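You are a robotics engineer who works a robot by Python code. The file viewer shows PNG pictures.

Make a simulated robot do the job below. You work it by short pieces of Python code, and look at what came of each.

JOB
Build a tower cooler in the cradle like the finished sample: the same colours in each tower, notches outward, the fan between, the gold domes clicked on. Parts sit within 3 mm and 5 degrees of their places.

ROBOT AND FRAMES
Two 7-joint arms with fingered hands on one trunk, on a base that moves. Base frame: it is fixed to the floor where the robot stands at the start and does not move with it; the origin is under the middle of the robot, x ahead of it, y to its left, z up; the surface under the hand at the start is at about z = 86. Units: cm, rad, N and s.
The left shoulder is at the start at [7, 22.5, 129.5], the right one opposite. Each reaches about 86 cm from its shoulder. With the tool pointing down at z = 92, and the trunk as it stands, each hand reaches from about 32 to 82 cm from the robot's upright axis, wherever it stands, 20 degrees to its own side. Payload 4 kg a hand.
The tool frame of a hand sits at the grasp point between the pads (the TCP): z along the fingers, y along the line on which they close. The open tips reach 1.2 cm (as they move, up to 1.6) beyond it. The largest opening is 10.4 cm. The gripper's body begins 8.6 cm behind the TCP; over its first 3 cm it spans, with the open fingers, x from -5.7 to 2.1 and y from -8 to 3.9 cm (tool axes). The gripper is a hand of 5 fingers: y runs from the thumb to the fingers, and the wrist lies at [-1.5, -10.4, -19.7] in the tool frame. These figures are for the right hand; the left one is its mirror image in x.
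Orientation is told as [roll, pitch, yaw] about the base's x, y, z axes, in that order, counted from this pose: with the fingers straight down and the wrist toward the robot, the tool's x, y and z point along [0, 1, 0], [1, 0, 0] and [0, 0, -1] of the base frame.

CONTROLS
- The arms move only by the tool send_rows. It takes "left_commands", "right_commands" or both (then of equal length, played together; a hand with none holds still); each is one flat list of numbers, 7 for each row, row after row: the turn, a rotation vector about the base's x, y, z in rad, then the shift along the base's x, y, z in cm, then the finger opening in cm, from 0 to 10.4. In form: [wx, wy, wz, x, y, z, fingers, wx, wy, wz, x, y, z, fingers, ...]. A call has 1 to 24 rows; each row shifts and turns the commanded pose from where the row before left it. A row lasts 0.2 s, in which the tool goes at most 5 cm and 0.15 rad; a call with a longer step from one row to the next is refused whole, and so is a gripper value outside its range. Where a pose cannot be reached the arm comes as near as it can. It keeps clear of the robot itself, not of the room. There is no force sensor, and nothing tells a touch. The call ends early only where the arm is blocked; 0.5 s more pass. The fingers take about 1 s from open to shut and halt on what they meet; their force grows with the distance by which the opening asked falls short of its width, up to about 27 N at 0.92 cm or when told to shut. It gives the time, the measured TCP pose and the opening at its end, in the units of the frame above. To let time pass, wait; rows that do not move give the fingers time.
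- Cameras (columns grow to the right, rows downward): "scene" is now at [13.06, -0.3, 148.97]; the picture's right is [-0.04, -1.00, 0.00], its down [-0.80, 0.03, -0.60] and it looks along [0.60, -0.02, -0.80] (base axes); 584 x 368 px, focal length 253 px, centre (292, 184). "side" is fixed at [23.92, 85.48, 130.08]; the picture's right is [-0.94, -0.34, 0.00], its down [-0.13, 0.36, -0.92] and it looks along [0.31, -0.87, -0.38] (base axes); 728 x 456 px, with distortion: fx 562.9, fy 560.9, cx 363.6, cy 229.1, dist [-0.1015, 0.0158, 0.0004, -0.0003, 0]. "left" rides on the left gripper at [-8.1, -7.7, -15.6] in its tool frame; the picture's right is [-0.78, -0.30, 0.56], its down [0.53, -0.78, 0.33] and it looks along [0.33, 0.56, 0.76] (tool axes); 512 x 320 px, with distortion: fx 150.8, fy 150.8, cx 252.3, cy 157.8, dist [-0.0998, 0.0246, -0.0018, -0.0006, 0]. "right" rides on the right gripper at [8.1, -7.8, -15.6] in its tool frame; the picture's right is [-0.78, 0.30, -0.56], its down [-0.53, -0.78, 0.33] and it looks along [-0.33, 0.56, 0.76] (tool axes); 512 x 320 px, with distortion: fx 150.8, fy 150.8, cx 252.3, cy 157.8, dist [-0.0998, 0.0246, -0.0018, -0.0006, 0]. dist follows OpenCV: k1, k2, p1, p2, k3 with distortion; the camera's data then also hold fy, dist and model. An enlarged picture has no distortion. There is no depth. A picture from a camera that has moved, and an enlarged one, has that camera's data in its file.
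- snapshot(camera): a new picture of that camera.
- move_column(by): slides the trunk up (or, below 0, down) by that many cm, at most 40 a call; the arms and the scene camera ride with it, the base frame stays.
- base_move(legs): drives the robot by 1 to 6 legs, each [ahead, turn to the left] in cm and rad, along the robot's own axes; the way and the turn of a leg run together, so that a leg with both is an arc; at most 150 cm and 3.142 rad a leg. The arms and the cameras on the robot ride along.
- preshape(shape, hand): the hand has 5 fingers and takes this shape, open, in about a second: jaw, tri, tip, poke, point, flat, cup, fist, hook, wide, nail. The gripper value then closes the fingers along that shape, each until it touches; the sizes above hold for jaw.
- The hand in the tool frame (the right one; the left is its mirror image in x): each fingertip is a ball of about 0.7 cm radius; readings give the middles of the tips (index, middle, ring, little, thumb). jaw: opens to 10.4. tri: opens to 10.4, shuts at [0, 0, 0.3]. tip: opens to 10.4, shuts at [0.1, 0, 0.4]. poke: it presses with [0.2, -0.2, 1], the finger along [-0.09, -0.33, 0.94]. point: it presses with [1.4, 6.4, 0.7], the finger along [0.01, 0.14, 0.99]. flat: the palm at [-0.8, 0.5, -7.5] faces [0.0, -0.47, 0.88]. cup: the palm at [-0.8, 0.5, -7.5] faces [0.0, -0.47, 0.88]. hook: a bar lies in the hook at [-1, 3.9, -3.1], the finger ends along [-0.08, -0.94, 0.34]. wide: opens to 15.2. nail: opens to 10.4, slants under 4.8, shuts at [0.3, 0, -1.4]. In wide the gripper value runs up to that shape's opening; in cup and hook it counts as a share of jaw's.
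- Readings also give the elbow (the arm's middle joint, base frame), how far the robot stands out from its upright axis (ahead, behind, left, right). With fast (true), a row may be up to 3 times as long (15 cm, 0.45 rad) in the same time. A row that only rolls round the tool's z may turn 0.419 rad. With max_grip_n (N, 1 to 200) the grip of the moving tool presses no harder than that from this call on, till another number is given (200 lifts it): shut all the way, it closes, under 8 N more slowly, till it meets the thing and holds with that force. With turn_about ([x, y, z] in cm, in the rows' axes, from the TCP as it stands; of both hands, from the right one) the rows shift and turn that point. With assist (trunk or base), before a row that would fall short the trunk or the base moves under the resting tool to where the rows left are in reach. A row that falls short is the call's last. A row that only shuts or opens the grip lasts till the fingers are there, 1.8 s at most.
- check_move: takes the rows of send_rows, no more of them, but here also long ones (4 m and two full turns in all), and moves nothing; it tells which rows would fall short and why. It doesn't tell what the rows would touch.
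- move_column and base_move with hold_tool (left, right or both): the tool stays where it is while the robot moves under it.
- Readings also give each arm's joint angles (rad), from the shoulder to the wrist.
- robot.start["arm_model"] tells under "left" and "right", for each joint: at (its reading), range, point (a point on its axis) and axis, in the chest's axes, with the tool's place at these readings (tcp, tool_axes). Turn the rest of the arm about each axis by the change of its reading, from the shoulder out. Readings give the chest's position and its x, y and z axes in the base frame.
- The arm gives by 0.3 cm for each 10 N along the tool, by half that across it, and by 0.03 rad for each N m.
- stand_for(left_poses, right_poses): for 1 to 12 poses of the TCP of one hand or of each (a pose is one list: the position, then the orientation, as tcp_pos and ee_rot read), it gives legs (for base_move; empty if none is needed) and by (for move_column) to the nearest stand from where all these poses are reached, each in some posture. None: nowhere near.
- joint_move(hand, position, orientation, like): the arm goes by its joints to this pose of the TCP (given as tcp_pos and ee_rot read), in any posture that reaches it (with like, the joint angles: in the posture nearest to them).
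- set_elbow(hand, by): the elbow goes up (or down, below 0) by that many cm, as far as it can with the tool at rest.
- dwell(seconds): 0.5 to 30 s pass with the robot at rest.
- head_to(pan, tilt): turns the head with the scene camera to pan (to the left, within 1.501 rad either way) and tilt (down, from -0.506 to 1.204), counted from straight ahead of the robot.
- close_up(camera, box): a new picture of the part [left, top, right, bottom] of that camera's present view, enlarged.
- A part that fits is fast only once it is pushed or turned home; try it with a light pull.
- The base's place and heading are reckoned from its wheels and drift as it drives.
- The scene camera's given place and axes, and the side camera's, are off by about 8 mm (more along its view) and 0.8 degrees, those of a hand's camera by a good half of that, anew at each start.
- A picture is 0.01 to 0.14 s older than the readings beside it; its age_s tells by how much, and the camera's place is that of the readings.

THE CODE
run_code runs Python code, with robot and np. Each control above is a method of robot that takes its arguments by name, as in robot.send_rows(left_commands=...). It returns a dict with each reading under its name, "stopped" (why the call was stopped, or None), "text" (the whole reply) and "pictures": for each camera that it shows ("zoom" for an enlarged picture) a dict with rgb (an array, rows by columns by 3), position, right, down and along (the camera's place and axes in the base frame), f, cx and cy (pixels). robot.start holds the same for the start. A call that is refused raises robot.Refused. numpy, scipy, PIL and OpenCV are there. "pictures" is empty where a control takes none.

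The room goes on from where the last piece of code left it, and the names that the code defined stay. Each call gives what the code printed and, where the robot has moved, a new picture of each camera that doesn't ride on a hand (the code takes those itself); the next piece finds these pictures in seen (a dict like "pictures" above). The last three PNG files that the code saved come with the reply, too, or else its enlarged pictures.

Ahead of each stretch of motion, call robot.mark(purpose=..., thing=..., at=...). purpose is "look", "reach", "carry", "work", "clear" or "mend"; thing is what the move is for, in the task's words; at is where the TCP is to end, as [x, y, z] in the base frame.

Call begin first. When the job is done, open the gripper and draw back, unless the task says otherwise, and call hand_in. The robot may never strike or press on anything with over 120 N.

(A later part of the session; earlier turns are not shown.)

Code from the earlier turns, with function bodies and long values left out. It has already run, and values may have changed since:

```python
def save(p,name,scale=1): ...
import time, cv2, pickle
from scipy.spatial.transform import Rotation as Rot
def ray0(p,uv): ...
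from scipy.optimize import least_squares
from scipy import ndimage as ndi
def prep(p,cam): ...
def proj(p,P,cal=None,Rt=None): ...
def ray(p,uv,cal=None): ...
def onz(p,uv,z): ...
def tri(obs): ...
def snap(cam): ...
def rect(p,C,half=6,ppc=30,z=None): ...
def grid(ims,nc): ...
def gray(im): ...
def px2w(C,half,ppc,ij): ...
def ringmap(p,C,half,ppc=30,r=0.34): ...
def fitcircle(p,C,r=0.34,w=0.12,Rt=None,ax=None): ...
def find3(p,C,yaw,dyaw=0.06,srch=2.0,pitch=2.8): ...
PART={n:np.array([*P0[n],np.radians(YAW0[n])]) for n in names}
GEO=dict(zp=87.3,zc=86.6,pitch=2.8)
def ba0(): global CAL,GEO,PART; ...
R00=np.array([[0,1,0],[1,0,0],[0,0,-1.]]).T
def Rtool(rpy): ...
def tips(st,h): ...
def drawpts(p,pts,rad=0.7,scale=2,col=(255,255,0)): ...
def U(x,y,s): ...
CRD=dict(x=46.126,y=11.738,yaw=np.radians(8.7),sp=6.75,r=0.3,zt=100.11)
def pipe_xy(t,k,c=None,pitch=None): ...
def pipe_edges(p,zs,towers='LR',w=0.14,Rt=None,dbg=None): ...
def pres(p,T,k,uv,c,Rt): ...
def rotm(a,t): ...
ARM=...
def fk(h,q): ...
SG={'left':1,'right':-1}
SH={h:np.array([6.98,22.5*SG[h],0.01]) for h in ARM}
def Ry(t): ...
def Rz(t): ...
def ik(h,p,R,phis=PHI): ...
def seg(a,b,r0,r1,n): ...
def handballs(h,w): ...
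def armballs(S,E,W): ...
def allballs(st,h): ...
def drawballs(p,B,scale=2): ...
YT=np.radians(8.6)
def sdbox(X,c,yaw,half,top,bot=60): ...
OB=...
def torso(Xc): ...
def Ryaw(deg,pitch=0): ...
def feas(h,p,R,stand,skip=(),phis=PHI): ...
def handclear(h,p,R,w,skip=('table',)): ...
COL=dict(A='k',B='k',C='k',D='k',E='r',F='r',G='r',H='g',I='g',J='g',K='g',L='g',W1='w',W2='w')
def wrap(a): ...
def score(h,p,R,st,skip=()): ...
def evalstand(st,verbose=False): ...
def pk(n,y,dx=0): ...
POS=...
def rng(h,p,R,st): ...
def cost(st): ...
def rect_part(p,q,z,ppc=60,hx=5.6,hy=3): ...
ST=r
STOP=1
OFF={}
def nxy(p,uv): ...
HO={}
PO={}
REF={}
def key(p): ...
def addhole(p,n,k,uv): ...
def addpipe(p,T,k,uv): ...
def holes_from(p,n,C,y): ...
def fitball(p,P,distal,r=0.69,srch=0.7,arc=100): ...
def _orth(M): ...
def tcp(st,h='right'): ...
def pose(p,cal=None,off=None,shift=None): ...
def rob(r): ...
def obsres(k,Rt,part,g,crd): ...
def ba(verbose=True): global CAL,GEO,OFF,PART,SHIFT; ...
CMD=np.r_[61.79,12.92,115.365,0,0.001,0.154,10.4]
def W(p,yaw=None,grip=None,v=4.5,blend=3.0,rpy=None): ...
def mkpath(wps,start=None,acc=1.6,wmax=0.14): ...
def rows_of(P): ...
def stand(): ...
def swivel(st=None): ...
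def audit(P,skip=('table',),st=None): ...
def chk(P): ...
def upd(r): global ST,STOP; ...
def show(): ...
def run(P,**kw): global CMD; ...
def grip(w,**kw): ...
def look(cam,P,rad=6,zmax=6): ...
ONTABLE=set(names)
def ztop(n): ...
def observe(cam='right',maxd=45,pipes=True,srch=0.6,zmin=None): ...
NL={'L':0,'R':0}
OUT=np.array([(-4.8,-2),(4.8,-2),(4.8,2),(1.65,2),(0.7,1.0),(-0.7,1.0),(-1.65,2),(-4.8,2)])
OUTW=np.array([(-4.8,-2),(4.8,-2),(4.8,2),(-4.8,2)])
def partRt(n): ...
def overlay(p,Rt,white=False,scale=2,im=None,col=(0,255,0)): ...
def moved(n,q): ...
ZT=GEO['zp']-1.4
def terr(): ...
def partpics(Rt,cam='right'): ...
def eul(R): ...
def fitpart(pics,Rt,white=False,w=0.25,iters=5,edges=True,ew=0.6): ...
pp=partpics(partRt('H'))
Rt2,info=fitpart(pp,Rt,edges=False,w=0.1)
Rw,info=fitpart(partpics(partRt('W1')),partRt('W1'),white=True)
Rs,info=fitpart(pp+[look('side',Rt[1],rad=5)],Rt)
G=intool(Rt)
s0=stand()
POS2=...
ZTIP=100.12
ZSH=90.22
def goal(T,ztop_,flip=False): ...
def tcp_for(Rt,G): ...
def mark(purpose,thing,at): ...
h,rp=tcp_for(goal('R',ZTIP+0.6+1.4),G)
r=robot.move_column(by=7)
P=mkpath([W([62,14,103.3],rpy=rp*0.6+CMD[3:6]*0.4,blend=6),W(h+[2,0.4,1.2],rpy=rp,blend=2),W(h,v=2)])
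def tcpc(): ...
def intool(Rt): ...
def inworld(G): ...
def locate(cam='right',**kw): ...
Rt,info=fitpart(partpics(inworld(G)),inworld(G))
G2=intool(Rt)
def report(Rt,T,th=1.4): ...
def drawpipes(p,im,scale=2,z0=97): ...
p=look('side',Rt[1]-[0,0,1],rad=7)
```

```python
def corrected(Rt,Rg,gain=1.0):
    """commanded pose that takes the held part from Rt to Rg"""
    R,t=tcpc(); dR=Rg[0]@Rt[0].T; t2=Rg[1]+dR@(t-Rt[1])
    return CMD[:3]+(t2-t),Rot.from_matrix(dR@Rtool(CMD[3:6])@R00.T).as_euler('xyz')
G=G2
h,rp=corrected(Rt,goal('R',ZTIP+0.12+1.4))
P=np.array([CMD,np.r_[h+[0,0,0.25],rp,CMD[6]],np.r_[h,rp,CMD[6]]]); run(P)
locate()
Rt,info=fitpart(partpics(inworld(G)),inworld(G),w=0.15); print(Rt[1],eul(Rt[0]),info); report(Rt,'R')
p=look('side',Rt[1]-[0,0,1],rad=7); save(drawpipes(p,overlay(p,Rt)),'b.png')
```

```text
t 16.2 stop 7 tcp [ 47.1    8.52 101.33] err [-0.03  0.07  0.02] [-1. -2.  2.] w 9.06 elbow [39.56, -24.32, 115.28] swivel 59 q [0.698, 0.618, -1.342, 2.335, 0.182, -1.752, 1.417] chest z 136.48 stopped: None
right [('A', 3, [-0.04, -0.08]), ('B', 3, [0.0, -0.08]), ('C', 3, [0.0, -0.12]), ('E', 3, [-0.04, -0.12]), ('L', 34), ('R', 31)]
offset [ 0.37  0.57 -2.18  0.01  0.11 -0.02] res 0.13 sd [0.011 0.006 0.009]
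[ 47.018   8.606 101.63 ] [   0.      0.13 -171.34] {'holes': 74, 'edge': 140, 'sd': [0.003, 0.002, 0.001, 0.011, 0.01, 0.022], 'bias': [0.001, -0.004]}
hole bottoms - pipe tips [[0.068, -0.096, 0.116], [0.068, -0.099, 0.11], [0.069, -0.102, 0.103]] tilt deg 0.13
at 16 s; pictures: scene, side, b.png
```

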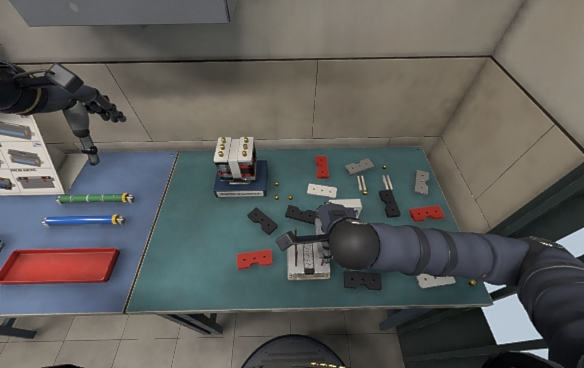

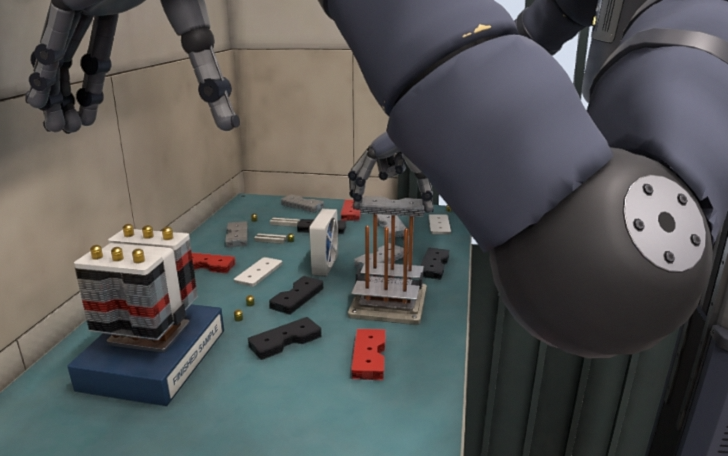

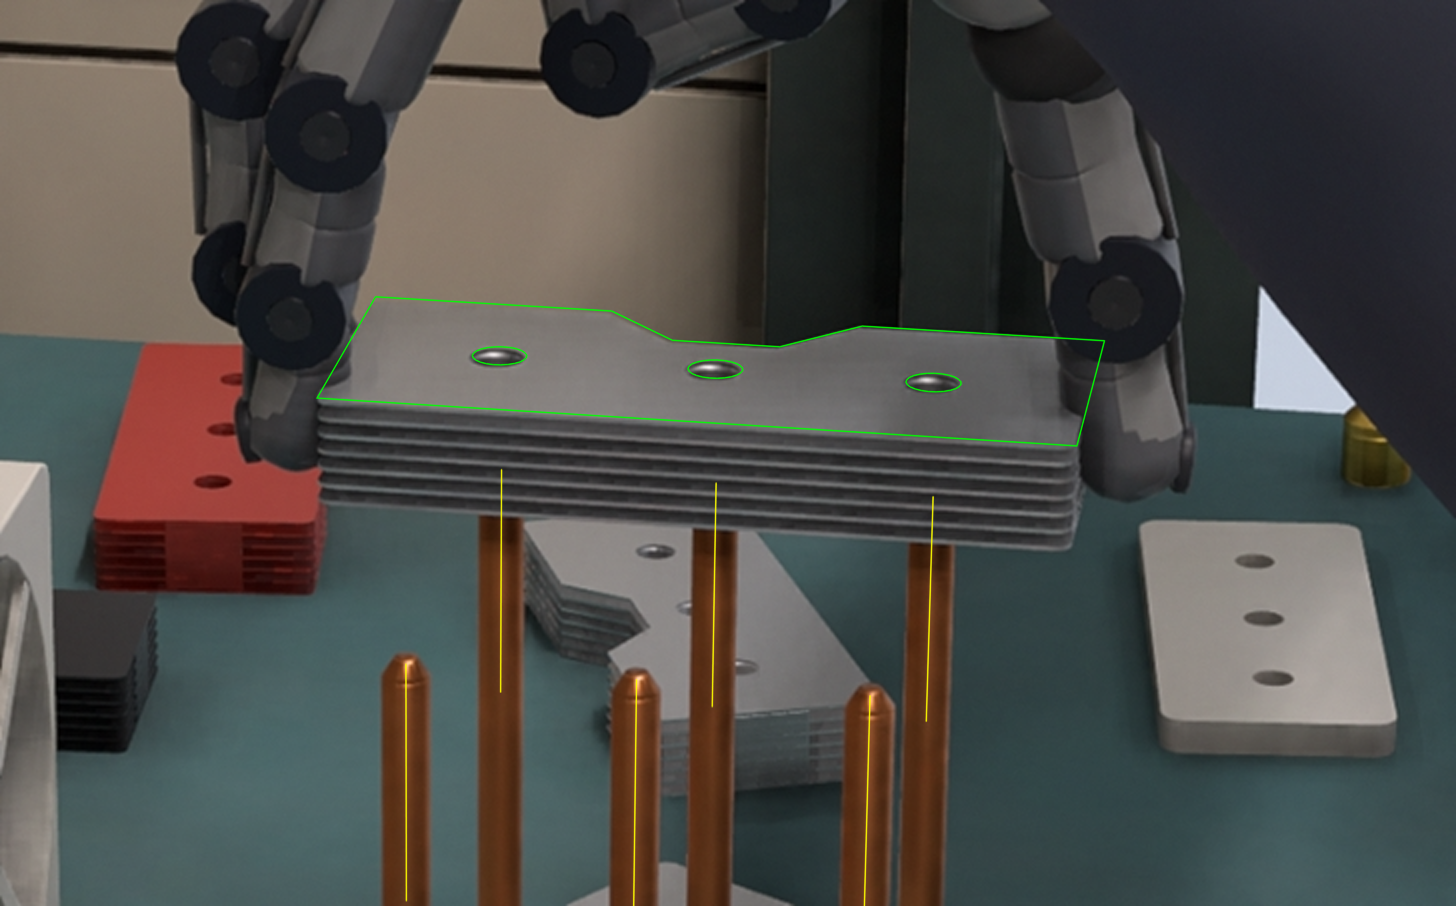

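```python
G=intool(Rt)
h,rp=corrected(Rt,goal('R',Rt[1][2])); h=CMD[:3]+(h-CMD[:3])*0.7; rp=CMD[3:6]
z0=CMD[2]; zs=[z0-0.1,z0-0.4,z0-0.8,z0-1.4,z0-2.3,z0-3.3,z0-4.3,z0-4.9,96.2]
P=np.array([CMD]+[np.r_[h[:2],z,rp,CMD[6]] for z in zs]); mark('carry','grey fin pack',P[-1]); run(P)
locate(zmin=0)
Rt,info=fitpart(partpics(inworld(G)),inworld(G),w=0.2); print(Rt[1],eul(Rt[0]),info); report(Rt,'R'); print('slip',intool(Rt)[1]-G[1])
p=look('side',Rt[1]-[0,0,0],rad=8); save(drawpipes(p,overlay(p,Rt)),'b.png')
p=look('right',Rt[1]-[0,-2,0],rad=8); save(drawpipes(p,overlay(p,Rt)),'a.png')
```

```text
t 18.4 stop 8 tcp [46.99  8.69 96.2 ] err [-0.1   0.17  0.  ] [-2. -1. -0.] w 9.15 elbow [37.8, -25.47, 114.18] swivel 60 q [0.634, 0.63, -1.414, 2.227, 0.077, -1.618, 1.45] chest z 136.59 stopped: None
right [('A', 3, [-0.04, 0.08]), ('B', 3, [-0.04, 0.04]), ('C', 3, [-0.08, 0.0]), ('E', 3, [-0.08, 0.04]), ('W1', 3, [0.0, 0.04]), ('L', 18), ('R', 14)]
offset [-2.66 -0.29 -1.81  0.07  0.01 -0.05] res 0.7 sd [0.006 0.006 0.008]
[46.941  8.667 96.459] [   0.3     0.08 -171.44] {'holes': 76, 'edge': 129, 'sd': [0.003, 0.002, 0.001, 0.011, 0.01, 0.021], 'bias': [0.006, -0.002]}
hole bottoms - pipe tips [[-0.009, -0.047, -5.057], [-0.009, -0.045, -5.061], [-0.009, -0.043, -5.065]] tilt deg 0.31
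slip [ 0.001 -0.028  0.01 ]
at 18 s; pictures: scene, side, b.png, a.png
```

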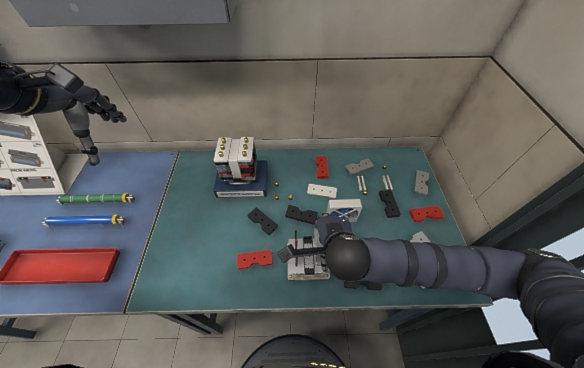

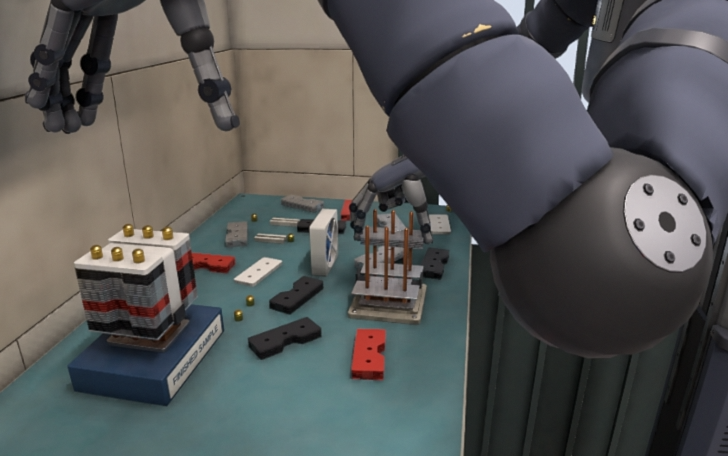

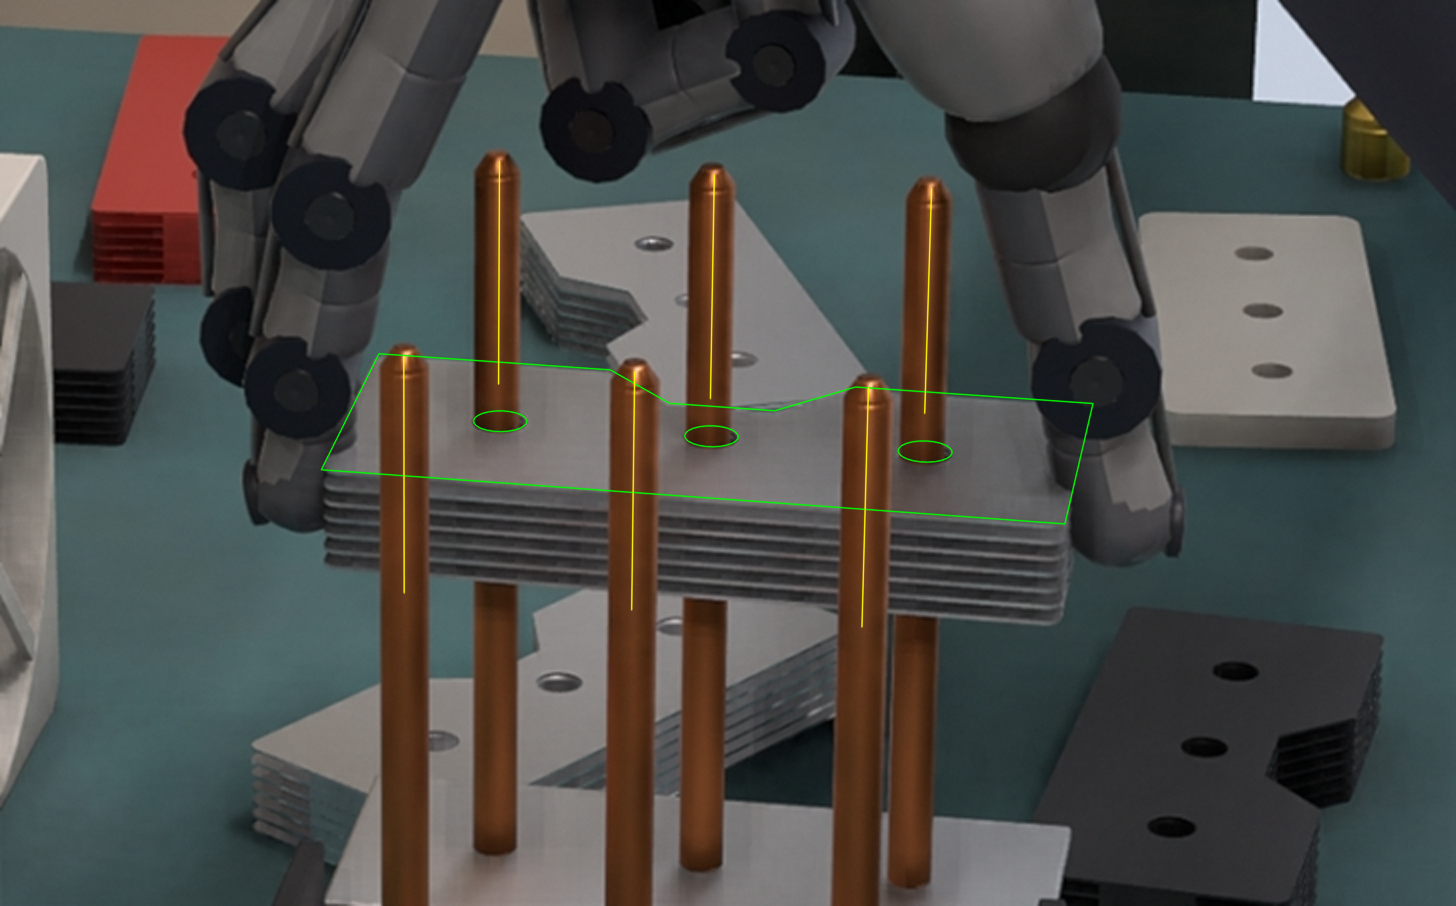

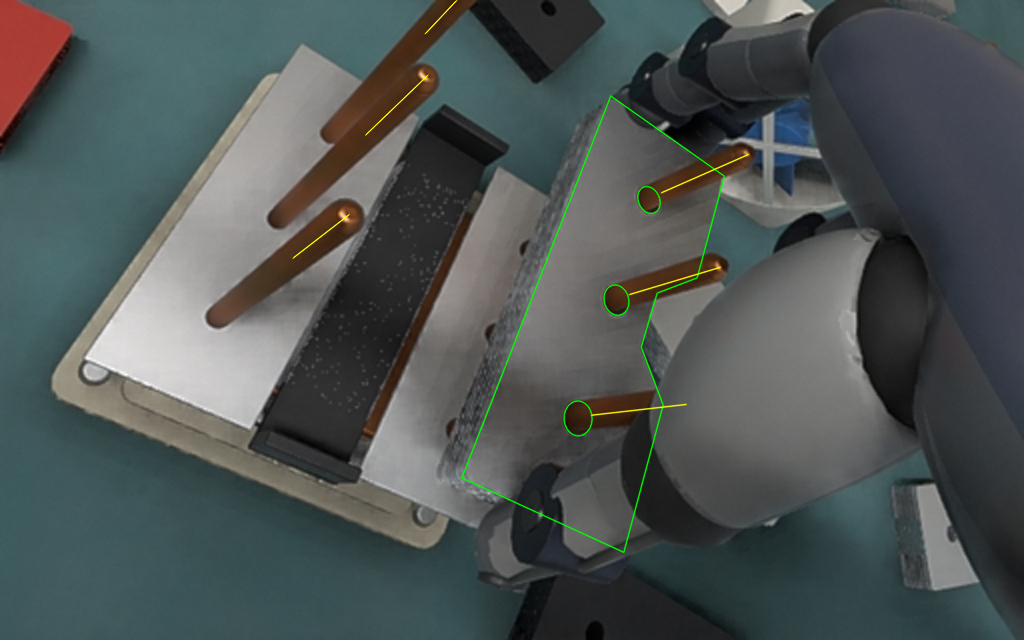

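```python
def sdpipes(X):
    d=99
    for T in 'LR':
        for k in(-1,0,1):
            d=np.minimum(d,np.hypot(np.linalg.norm(X[...,:2]-pipe_xy(T,k),axis=-1),np.maximum(X[...,2]-ZTIP+0.3,0))-0.3)
    return d
OB['pipes']=sdpipes
OB['cooler']=lambda X:np.minimum(sdbox(X,(CRD['x'],CRD['y']),YT,(5.3,5.5),91.3),np.minimum(*[sdbox(X,pipe_xy(T,0),YT,(4.8,2),ZSH+1.4*NL[T]) for T in 'LR']))
SHAPE='tri'
def handballs(h,w):
    y=w/2+0.7
    B=[seg((-1.5,-10.4,-19.7),(-1.5,-5.6,-13.4),4.2,4.0,4),seg((-1.6,-4,-11.3),(-1.6,-2,-9.8),3.2,3,2),seg((-3.6,-2,-9.5),(-3.9,2.5,-7.5),2.0,1.5,3),seg((0,-2,-9.5),(0.6,2.5,-7.5),2.0,1.5,3),
       seg((8.3,-8.2,-16.2),(8.6,-8.6,-16.8),1.8,1.8,2),seg((2,-8,-16.5),(8.6,-8.6,-16.8),1.2,1.2,4),
       seg((0,-2.8,-9),(0,-y*.35-2.2,-4.7),1.6,1.1,4),seg((0,-y*.35-2.2,-4.7),(0,-y,0.3),1.0,.75,5)]
    for x in (0.85,-0.85,-2.6,-4.0):
        if x>0 or (x>-1 and SHAPE=='tri'): B+=[seg((x,3,-7),(x,y*.5+3.1,-3.6),0.9,0.9,4),seg((x,y*.5+3.1,-3.6),(x,y,0.35),0.85,.75,5)]
        else: B+=[seg((x,3,-7),(x,2.2,-3.4),0.9,0.85,4),seg((x,2.2,-3.4),(x,-0.5,-4.4),0.85,.8,3)]
    B=np.vstack(B); B[:,0]*=-SG[h]; return B
def audit(P,skip=('table',),phi=None,load=None):
    st=stand(); worst={}; wa={}; ph=np.radians([swivel() if phi is None else phi]); jm=[]
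    Rb=Rz(st[2]); tb=np.array([st[0],st[1],129.5+st[3]])
    Pd=np.vstack([P[0][None]]+[np.linspace(a,b,4)[1:] for a,b in zip(P[:-1],P[1:])])
    for x in Pd:
        R=Rtool(x[3:6]); B=handballs('right',x[6]); X=x[:3]+B[:,:3]@R.T
        s=ik('right',Rb.T@(x[:3]-tb),Rb.T@R,ph)
        if s is None: jm.append((-9,-1)); A=None
        else:
            q,E,Wr=s; rg=ARM['right']['rng']; m=np.minimum(q[0]-rg[:,0],rg[:,1]-q[0]); jm.append((round(float(m.min()),2),int(m.argmin())+1))
            A=np.vstack([seg(SH['right'],E[0],6.5,6,5),np.r_[E[0],7.3][None],seg(E[0],Wr,5.3,4,10)]); A[:,:3]=A[:,:3]@Rb.T+tb
        for k,f in OB.items():
            if k not in skip: worst[k]=min(worst.get(k,99),(f(X)-B[:,3]).min())
            if A is not None: wa[k]=min(wa.get(k,99),(f(A[:,:3])-A[:,3]).min())
            if load is not None and k not in skip: worst['load-'+k]=min(worst.get('load-'+k,99),f(x[:3]+load@R.T).min())
    print('rows',len(P)-1,'hand',{k:round(float(v),1) for k,v in worst.items() if v<3},'arm',{k:round(float(v),1) for k,v in wa.items() if v<5},'joint margin',min(jm))
    return min(list(worst.values())+list(wa.values()))
BIAS=np.array([-0.04,0.18,0.0])
def pickpose(n,yaw_hint,dz=1.25,dy=0):
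    q=PART[n]; y=np.degrees(q[2]); y=y+90*round((yaw_hint-y)/90); R=Ryaw(y)
    return np.r_[q[:2],ZT+dz]+dy*R[:,1]-BIAS,y
def chk(P):
    rows=rows_of(P)
    if len(rows)>24:
        idx=np.unique(np.round(np.linspace(0,len(P)-1,25)).astype(int)); rows=rows_of(P[idx])
    r=robot.check_move(right_commands=[float(v) for v in rows.ravel()]); t=r['text'].split('\n')[0]
    if not t.startswith('every row'): print('check:',t)
    return t.startswith('every row')
g,y=pickpose('A',55)
st=CMD.copy(); st[6]=10.4
Pup=mkpath([W([*CMD[:2],103.5],v=3,blend=1.5),W([54,22,103],y*0.8,blend=4),W(g+[0,0,10],y,blend=4),W(g+[0,0,2.7],v=3)],start=st); audit(Pup); audit(np.array([np.r_[g,0,0,np.radians(y),10.4]]*2))
print(Pup[:,[0,1,2,5]])
mark('clear','grey fin pack',[*CMD[:2],103.5]); grip(10.4)
snap('side'); p=look('side',[CRD['x'],CRD['y'],95],rad=9); save(p,'a.png',2)
```

```text
rows 13 hand {'pipes': 0.3} arm {} joint margin (0.15, 4)
rows 1 hand {'pipes': 3.0} arm {'pipes': 3.9} joint margin (0.6, 2)
[[ 47.088   8.522  96.2     0.143]
 [ 47.088   8.522  97.359   0.143]
 [ 47.088   8.522  99.833   0.143]
 [ 47.12    8.584 102.656   0.146]
 [ 48.314  10.913 103.411   0.256]
 [ 49.736  13.686 103.308   0.386]
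 [ 51.158  16.458 103.206   0.516]
 [ 52.579  19.23  103.103   0.647]
 [ 54.107  22.127 102.222   0.777]
 [ 55.692  24.955  99.633   0.891]
 [ 56.655  26.637  96.469   0.956]
 [ 56.875  27.021  93.465   0.971]
 [ 56.875  27.021  91.057   0.971]
 [ 56.875  27.021  89.991   0.971]]
t 23.5 stop 9 tcp [46.97  8.71 96.23] err [-0.12  0.19  0.03] [-1. -2.  2.] w 9.68 elbow [37.8, -25.47, 114.18] swivel 60 q [0.634, 0.628, -1.414, 2.229, 0.077, -1.618, 1.45] chest z 136.59 stopped: None
tips [[0.9, 5.88, 0.3], [-0.91, 5.91, 0.41], [-2.52, -0.72, -5.66], [-3.7, -0.83, -6.18], [-0.02, -5.99, 0.12]]
at 24 s; pictures: scene, side, a.png
```

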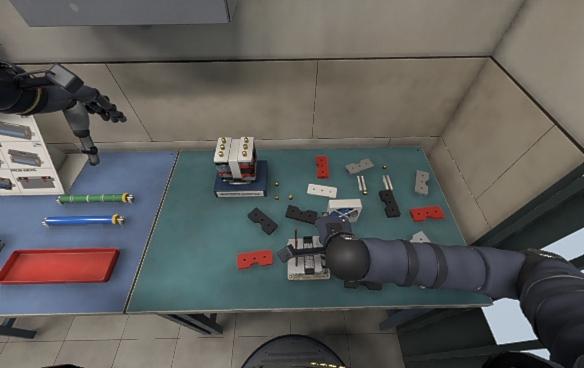

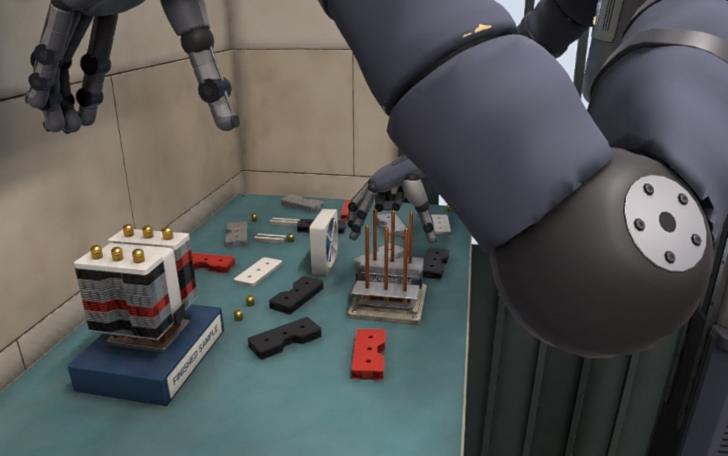

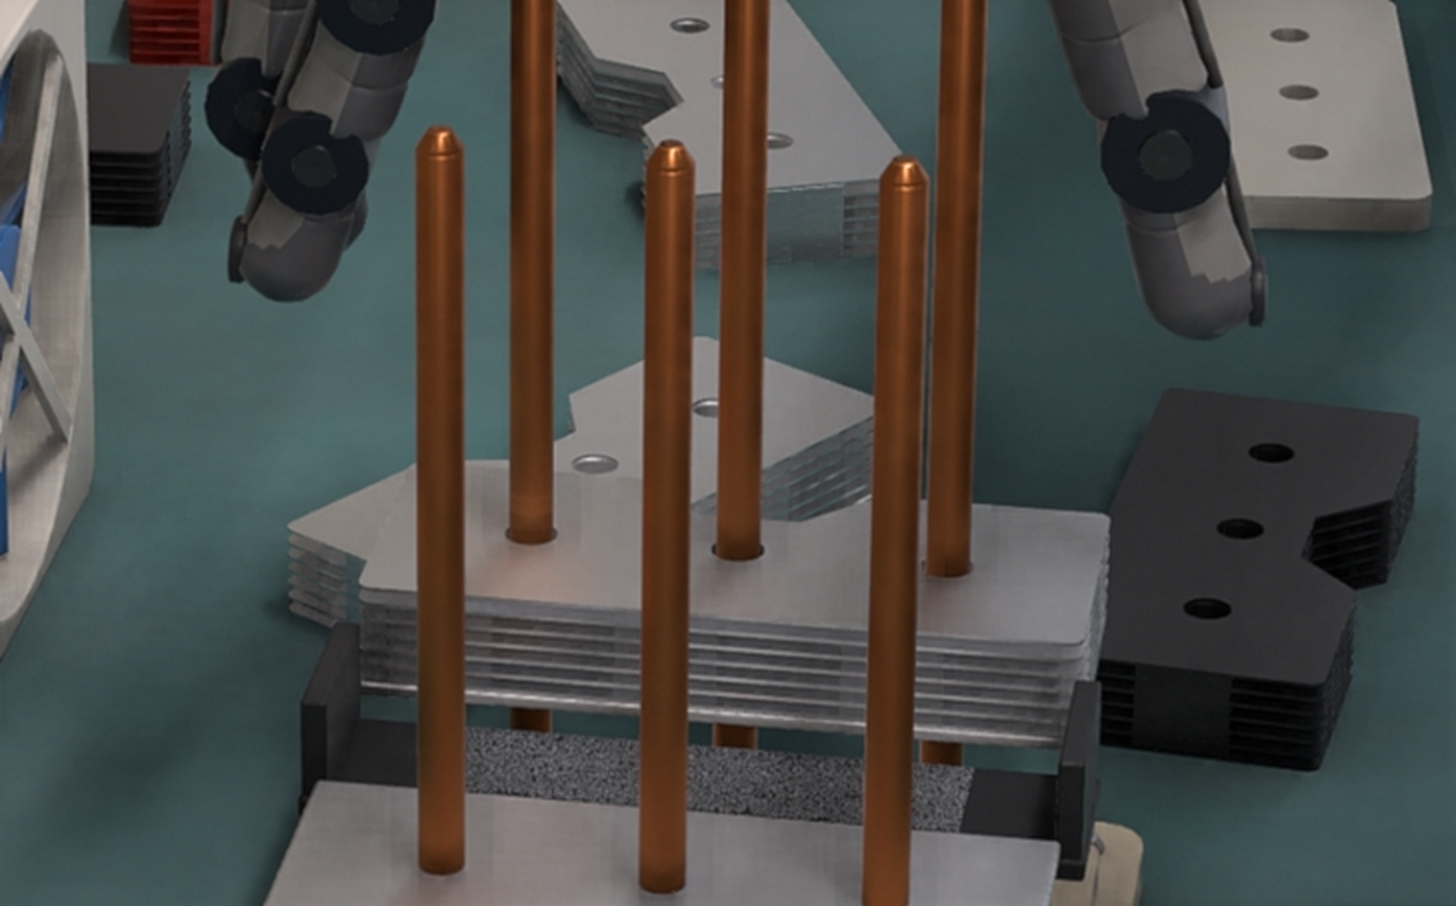

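```python
NL['R']=1
def locate(cam='right',**kw):
    k=(STOP,cam); HO.pop(k,None); PO.pop(k,None); OFF.pop(k,None)
    observe(cam,**kw)
    if k not in REF or not(HO.get(k) or PO.get(k)): print('nothing seen'); return
    def f(x): return np.r_[rob(obsres(k,pose(REF[k],None,{k:x[:6]}),PART,GEO,dict(x=CRD['x']+x[6],y=CRD['y']+x[7],yaw=CRD['yaw']+x[8]))),x/np.array([.002]*3+[.1]*3+[.04,.04,.004])]
    s=least_squares(f,np.zeros(9),x_scale=[.002]*3+[.1]*5+[.002]); OFF[k]=s.x[:6]
    CRD['x']+=s.x[6]; CRD['y']+=s.x[7]; CRD['yaw']+=s.x[8]
    R,t=tcpc(); print('offset',(s.x*[1e3,1e3,1e3,1,1,1,1,1,1e3]).round(2),'res',np.median(np.abs(s.fun)).round(2),'true-cmd',(t-CMD[:3]).round(2))
def check_part(n):
    """where the part lies now, from the hand camera; None if it is not where it was"""
    locate()
    Rt,info=fitpart(partpics(partRt(n)),partRt(n),white=n[0]=='W'); d=Rt[1]-partRt(n)[1]; e=eul(Rt[0]@partRt(n)[0].T)
    print(n,'off',d,e,info['holes'],info['edge'])
    p=look('right',Rt[1],rad=8); save(overlay(p,Rt,n[0]=='W',im=drawpts(p,tips(ST,'right')[[0,1,4]])),'a.png')
    return Rt if info['holes']+info['edge']>110 and np.abs(d).max()<0.15 and np.abs(e).max()<1.5 else None
mark('clear','grey fin pack',[*CMD[:2],103.5])
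assert chk(Pup)
mark('reach','black fin pack',g); run(Pup)
Rt=check_part('A')
```

```text
t 26.9 stop 10 tcp [56.73 27.14 89.92] err [-0.14  0.12 -0.07] [1. 1. 2.] w 9.68 elbow [43.99, -11.98, 115.42] swivel 65 q [0.86, 0.229, -1.443, 1.419, 0.588, -0.836, 0.518] chest z 136.45 stopped: None
right [('A', 3, [-0.04, -0.12]), ('B', 3, [-0.04, -0.12]), ('E', 3, [-0.08, -0.12]), ('W1', 3, [0.0, -0.12])]
offset [-0.77  0.25 -1.67  0.09  0.1  -0.06  0.    0.    0.  ] res 0.42 true-cmd [-0.06  0.22 -0.13]
A off [-0.03   0.016  0.032] [-0.04  0.42  0.02] 112 178
at 28 s; pictures: scene, side, a.png
```

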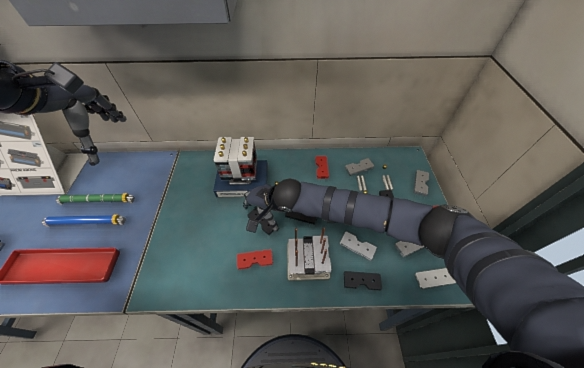

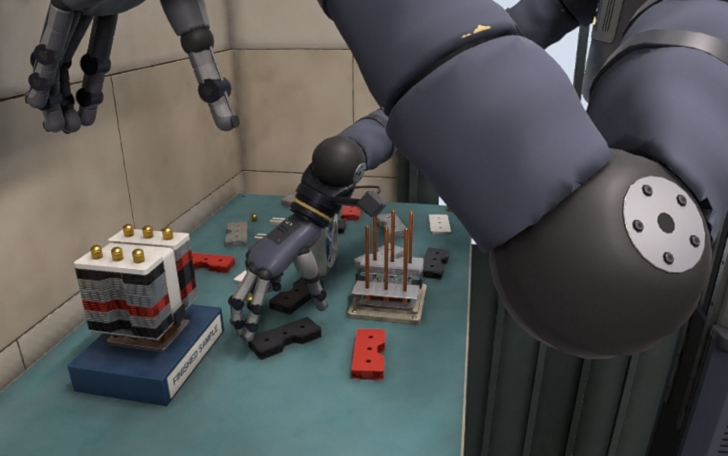

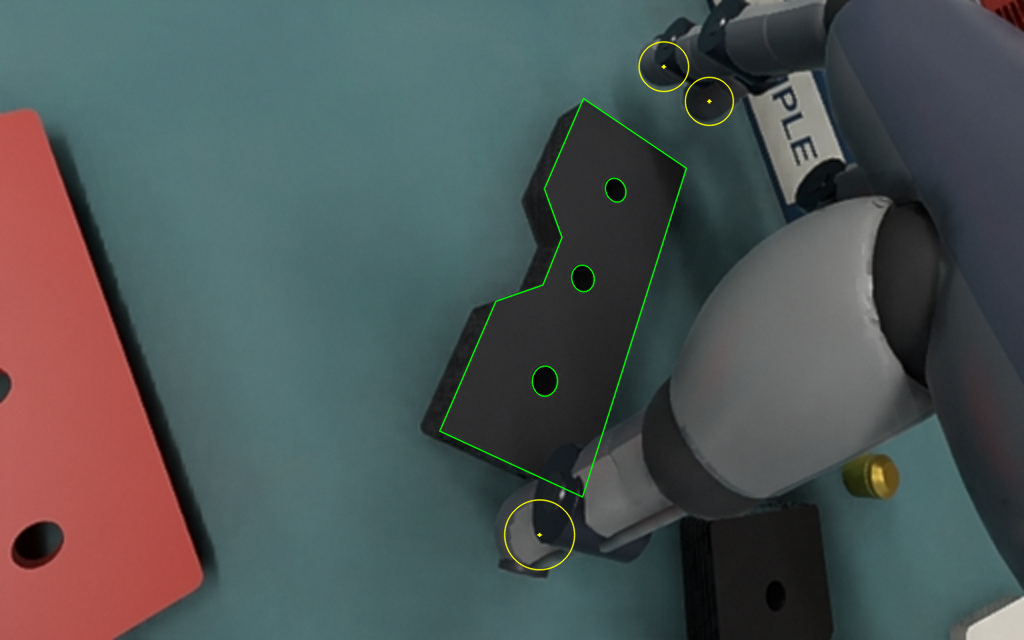

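```python
print(ST['right_fingertips'])
PO.pop((8,'right'),None)
ba(); ZT=GEO['zp']-1.4
```

```text
[[0.9, 5.88, 0.3], [-0.91, 5.91, 0.41], [-2.48, -0.64, -5.46], [-3.7, -0.83, -6.18], [-0.02, -5.99, 0.12]]
rms/sigma {(0, 'left'): 0.18, (0, 'right'): 0.12, (0, 'scene'): 0.12, (0, 'side'): 0.21, (1, 'left'): 0.19, (1, 'right'): 0.14, (1, 'scene'): 0.16, (2, 'right'): 0.1, (2, 'scene'): 0.14, (6, 'right'): 0.17, (7, 'right'): 0.13, (8, 'right'): 0.19, (10, 'right'): 0.41}
balls [[-0.1, 0.8], [0.9, -0.4], [1.7, -0.2], [0.7, 0.9], [-1.6, 1.8], [0.1, 0.7], [-1.0, 2.3], [-0.8, -0.6], [-2.6, -0.1], [-1.3, -1.9], [-1.1, 0.4], [0.1, 1.3], [0.3, -0.4], [-0.6, -0.3], [0.9, -2.6], [0.3, 1.6], [0.4, -0.3], [0.2, 0.3], [-0.1, -1.1]]
scene [ -4.08 -14.45  -8.7    0.03   0.07  -0.61] +- [0.73 0.84 0.86 0.07 0.06 0.06]
side [-0.02 -1.69  3.42 -0.3  -0.07 -0.21] +- [0.17 0.93 0.41 0.09 0.03 0.04]
left [-2.34  1.59  0.16 -0.07 -0.19  0.39] +- [1.02 1.07 1.09 0.04 0.04 0.05]
right [ 6.08  3.18 -1.19  0.05 -0.44 -0.13] +- [0.74 0.65 0.75 0.03 0.02 0.04]
{'zp': np.float64(87.43564853742258), 'zc': np.float64(86.63143495043562), 'pitch': 2.8} {'x': np.float64(46.47681709793606), 'y': np.float64(12.009896997117604), 'yaw': np.float64(0.1512615679933465), 'sp': 6.8, 'r': 0.3, 'zt': 100.11} [ 0.03   0.04  -0.003] [0.028 0.029 0.03  0.023 0.001]
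(0, 'left') [ 0.12 -0.15  0.12  0.02  0.07  0.04]
(0, 'right') [-0.77 -0.24  0.69 -0.02 -0.06  0.04]
(0, 'scene') [-0.09 -0.07  0.13  0.04  0.02 -0.01]
(1, 'left') [-0.18  0.24  0.01 -0.   -0.07 -0.03]
(1, 'right') [-0.29  0.14  0.58 -0.06  0.07  0.04]
(1, 'scene') [ 0.05 -0.26  0.06  0.01 -0.   -0.01]
(2, 'right') [ 0.22 -0.11 -0.16 -0.01  0.02 -0.01]
(2, 'scene') [-0.01  0.16 -0.3  -0.05 -0.02  0.01]
(6, 'right') [ 1.29 -0.25  1.82 -0.02  0.03 -0.09]
(7, 'right') [ 0.27  0.35 -1.53 -0.01  0.08  0.02]
(8, 'right') [-0.35 -0.09 -0.2   0.05 -0.07 -0.01]
(10, 'right') [-0.38 -0.24 -0.99  0.05  0.03 -0.01]
at 28 s; pictures: none, as the robot has not moved
```

```python
NAME=dict(k='black fin pack',r='red fin pack',g='grey fin pack',w='white top plate')
def thick(n): return 0.6 if n[0]=='W' else 1.4
def grasp(n,hint,close,dz=1.25,dy=0,force=15):
    global G
    g,y=pickpose(n,hint,dz,dy); R,t=tcpc(); e=t-CMD[:3]; g=g+BIAS-(0.6*e+0.4*BIAS)
    P=mkpath([W(g+[0,0,1.6],y,v=2,blend=0.6),W(g,v=1.2)]); mark('reach',NAME[COL[n]],g); run(P)
    grip(close,max_grip_n=force); ONTABLE.discard(n); time.sleep(0.6)
    Rt,info=fitpart(partpics(partRt(n)),partRt(n),white=n[0]=='W',w=0.3,iters=6); G=intool(Rt)
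    print('held',(Rt[1]-partRt(n)[1]).round(2),eul(Rt[0]@partRt(n)[0].T),info['holes'],info['edge'],'in tool',G[1].round(2))
    p=look('right',Rt[1],rad=7); save(overlay(p,Rt,n[0]=='W'),'a.png')
    return info['holes']+info['edge']>110
def loadpts(G,th):
    return np.array([G[1]+G[0]@[x,y,z] for x in np.linspace(-4.8,4.8,13) for y in(-2,-1,0,1,2) for z in(0,-th)])
def carry_path(n,T,vias,flip=False,gap=0.5):
    h,rp=tcp_for(goal(T,ZTIP+gap+thick(n),flip),G); h=h-BIAS; a=CMD[3:6].copy()
    wps=[W(CMD[:3]+[0,0,3],v=2.5,blend=1.5)]+[W(p,rpy=a+(rp-a)*f,blend=5) for p,f in vias]+[W(h+[0,0,2.0],rpy=rp,blend=1.2),W(h,v=1.0)]
    P=mkpath(wps); audit(P[2:-2],load=loadpts(G,thick(n))); return P
def hovercheck(n,T):
    global G,HELD
    time.sleep(1.0); locate()
    Rt,info=fitpart(partpics(inworld(G)),inworld(G),white=n[0]=='W',w=0.3,iters=6); G2=intool(Rt)
    print('in hand moved',(G2[1]-G[1]).round(2),eul(G2[0]@G[0].T),info); G=G2; HELD=Rt; report(Rt,T,thick(n))
    p=look('right',Rt[1]-[0,0,2],rad=8); save(drawpipes(p,overlay(p,Rt,n[0]=='W')),'a.png')
    p=look('side',Rt[1]-[0,0,1],rad=7); save(drawpipes(p,overlay(p,Rt,n[0]=='W')),'b.png')
    return info['holes']+info['edge']>110
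if grasp('A',55,8.4):
    P=carry_path('A','L',[([56,25.5,99.5],0.15),([52,20.5,104],0.55)]); print(P[:,[0,1,2,5]])
```

```text
t 30.0 stop 11 tcp [56.87 27.08 87.31] err [-0.06  0.08 -0.03] [1. 0. 0.] w 9.68 elbow [43.05, -11.19, 114.72] swivel 64 q [0.827, 0.209, -1.452, 1.346, 0.569, -0.777, 0.501] chest z 136.44 stopped: None
t 31.0 stop 12 tcp [56.86 27.09 87.34] err [-0.07  0.09  0.  ] [1. 0. 0.] w 8.98 elbow [43.29, -11.25, 114.43] swivel 64 q [0.827, 0.208, -1.452, 1.346, 0.571, -0.778, 0.499] chest z 136.44 stopped: None
tips [[0.83, 5.28, 0.34], [-0.93, 5.35, 0.27], [-2.48, -0.7, -5.72], [-3.64, -0.85, -6.38], [0.0, -5.29, 0.31]]
held [-0.   -0.01  0.01] [0.41 0.07 0.42] 112 150 in tool [ 0.04  0.04 -0.11]
rows 7 hand {'pipes': 2.8, 'load-pipes': 2.1} arm {} joint margin (0.16, 6)
[[ 56.928  26.996  87.336   0.972]
 [ 56.928  26.996  88.582   0.972]
 [ 56.823  26.827  91.334   0.958]
 [ 56.411  26.165  95.398   0.903]
 [ 55.458  24.85   99.441   0.807]
 [ 53.858  22.823 101.909   0.67 ]
 [ 52.086  20.787 103.338   0.534]
 [ 50.068  18.793 103.942   0.398]
 [ 47.928  16.883 103.941   0.265]
 [ 46.4    15.526 103.913   0.171]
 [ 45.97   15.144 102.773   0.144]
 [ 45.97   15.144 101.912   0.144]]
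at 31 s; pictures: scene, side, a.png
```

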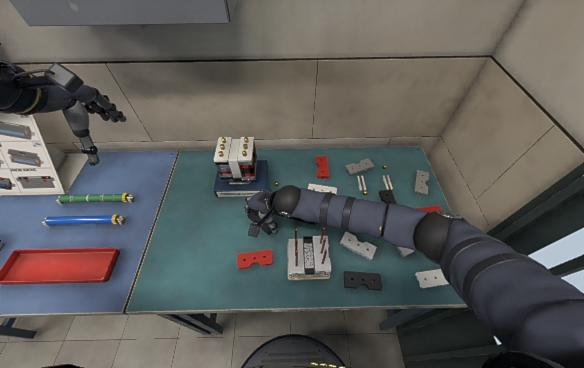

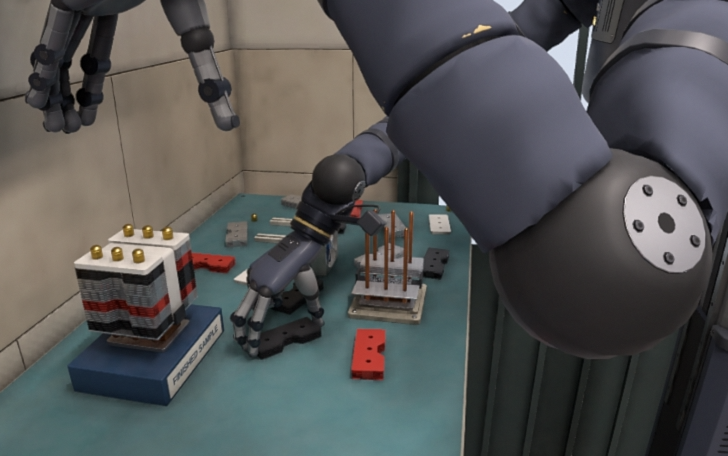

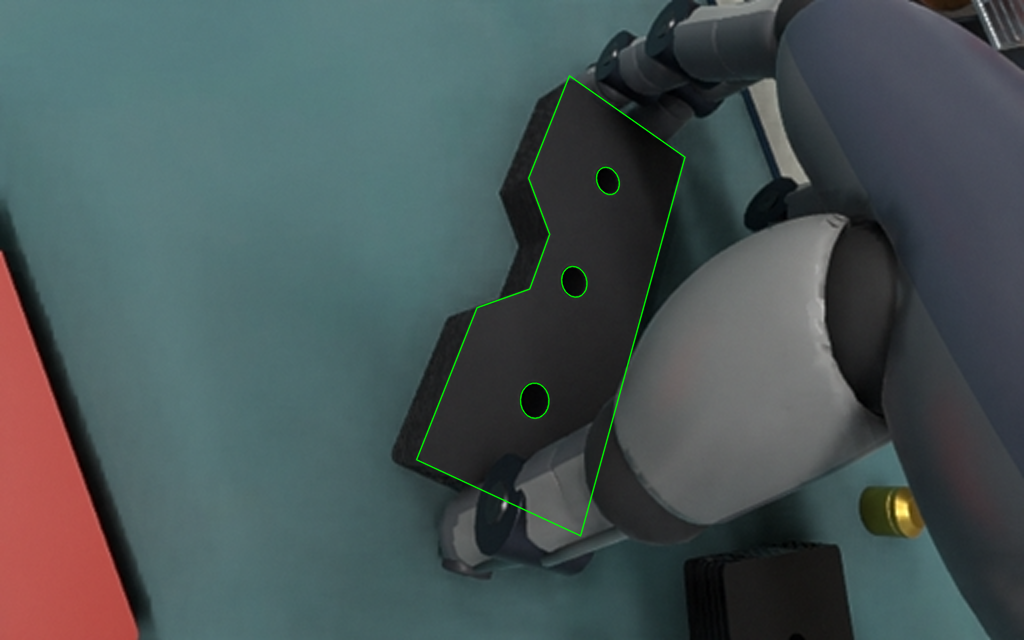

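```python
assert chk(P); mark('carry','black fin pack',P[-1]); run(P); hovercheck('A','L')
```

```text
t 33.6 stop 13 tcp [ 45.83  15.17 101.91] err [-0.14  0.03 -0.  ] [-1.  3.  2.] w 9.09 elbow [40.99, -17.45, 113.45] swivel 54 q [0.737, 0.384, -1.381, 2.225, 0.173, -1.869, 1.447] chest z 136.64 stopped: None
right [('C', 3, [0.0, 0.0]), ('E', 3, [0.0, 0.0]), ('L', 34), ('R', 1)]
offset [-0.31  0.63  0.57  0.01  0.02 -0.01  0.   -0.03  1.2 ] res 0.3 true-cmd [-0.13  0.05 -0.01]
in hand moved [ 0.03 -0.01  0.01] [0.6  2.19 0.3 ] {'holes': 109, 'edge': 133, 'sd': [0.003, 0.002, 0.001, 0.01, 0.009, 0.02], 'bias': [0.005, 0.008]}
hole bottoms - pipe tips [[-0.137, -0.013, 0.519], [-0.135, -0.023, 0.481], [-0.134, -0.033, 0.443]] tilt deg 2.27
at 34 s; pictures: scene, side, a.png, b.png
```

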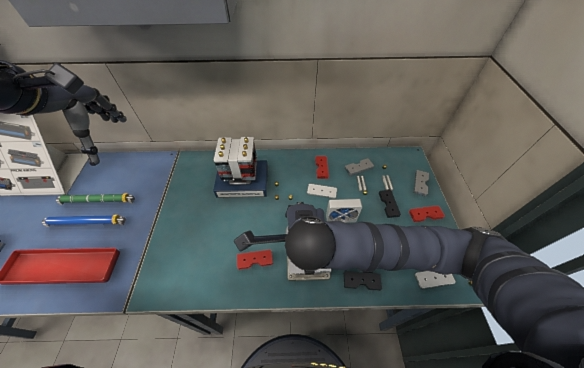

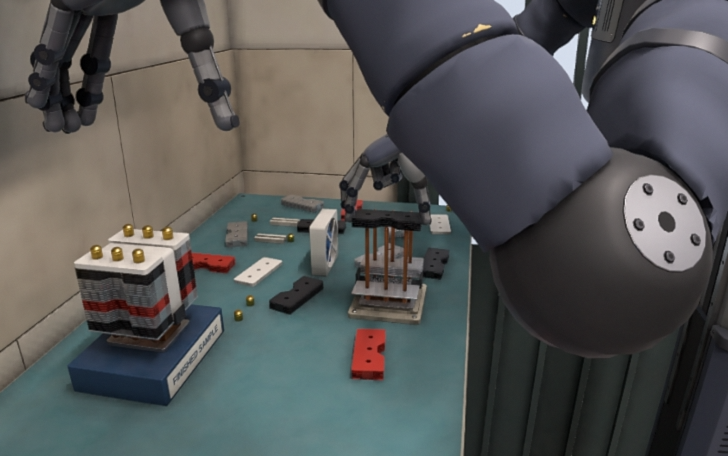

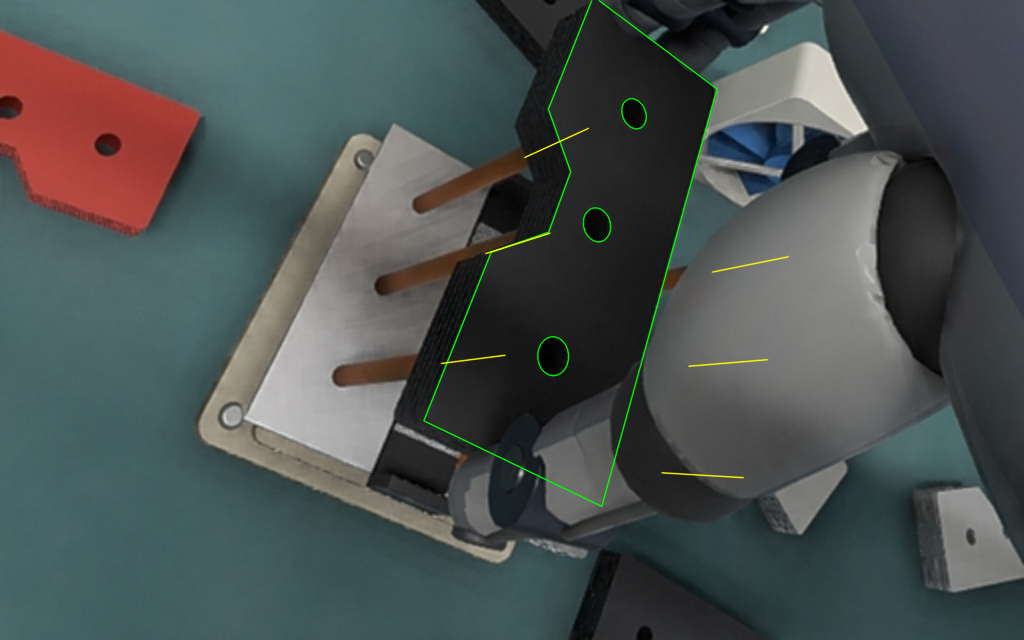

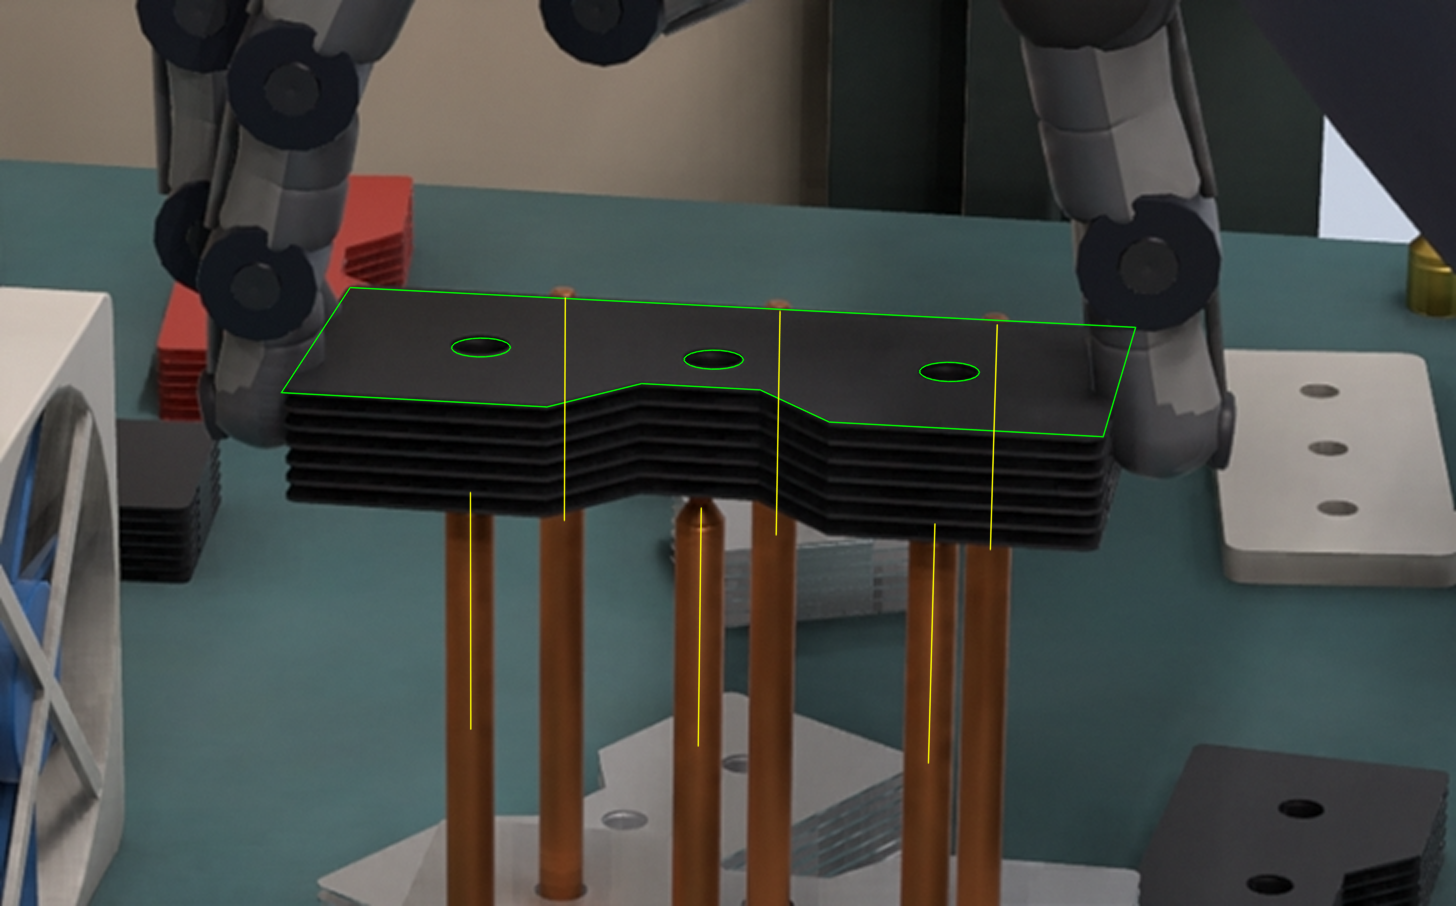

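```python
def insert(n,T,zmin,open_to,flip=False,gain=0.9,release=True):
    th=thick(n); Rt=HELD; zb=Rt[1][2]-th
    h,rp=corrected(Rt,goal(T,Rt[1][2],flip)); h[:2]=CMD[:2]+(h[:2]-CMD[:2])*gain
    off=h[2]-zb                      # commanded z minus the part's underside
    zend=max(zmin-off,ZSH+1.4*NL[T]+0.08); zs=[zb-(zb-ZTIP)*0.35,ZTIP+0.12,ZTIP-0.15,ZTIP-0.5]; z=zs[-1]; step=0.6
    while z-zend>1e-6:
        d=min(step,z-zend if z-zend<0.6 else max(0.4,(z-zend)*0.6)); z-=d; zs.append(z); step=min(1.2,step+0.3)
    zs=[z for z in zs if z>=zend-1e-6]
    if zs[-1]>zend+1e-6: zs.append(zend)
    P=np.array([CMD]+[np.r_[h[:2],z+off,rp,CMD[6]] for z in zs]); mark('carry',NAME[COL[n]],P[-1]); run(P)
    Rt,info=fitpart(partpics(inworld(G)),inworld(G),white=n[0]=='W',w=0.2,iters=4); slip=intool(Rt)[1]-G[1]
    print('slip',slip.round(2),eul(intool(Rt)[0]@G[0].T),info['holes'],info['edge'],'underside',round(Rt[1][2]-th,2),'seat',round(ZSH+1.4*NL[T],2))
    ok=np.abs(slip).max()<0.25 and info['holes']+info['edge']>80 and abs(ST['right_tcp_pos'][2]-CMD[2])<0.3
    if ok and release:
        mark('clear',NAME[COL[n]],CMD); grip(open_to); NL[T]+=1 if th>1 else 0.6/1.4
    else: print('NOT RELEASED')
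    p=look('side',[CRD['x'],CRD['y'],95.5],rad=10); save(p,'b.png',2)
    p=look('right',[*pipe_xy(T,0),95],rad=9); save(p,'a.png',2)
    return ok
insert('A','L',96.2,10.4)
```

```text
t 35.8 stop 14 tcp [46.07 15.3  96.11] err [ 0.    0.09 -0.09] [ 3.  3. -0.] w 9.07 elbow [40.19, -17.69, 112.26] swivel 54 q [0.686, 0.389, -1.48, 2.103, 0.063, -1.754, 1.48] chest z 136.32 stopped: None
slip [ 0.   -0.01 -0.02] [ 0.12  0.62 -0.05] 78 131 underside 94.83 seat 90.22
t 41.0 stop 15 tcp [46.08 15.3  96.1 ] err [ 0.01  0.09 -0.1 ] [ 3.  3. -0.] w 9.67 elbow [40.19, -17.69, 112.26] swivel 54 q [0.686, 0.389, -1.48, 2.101, 0.063, -1.754, 1.48] chest z 136.32 stopped: None
tips [[0.99, 5.98, 0.17], [-0.95, 5.87, 0.47], [-2.5, -0.66, -5.51], [-3.61, -0.81, -6.13], [0.02, -5.88, 0.2]]
at 42 s; pictures: scene, side, b.png, a.png
```

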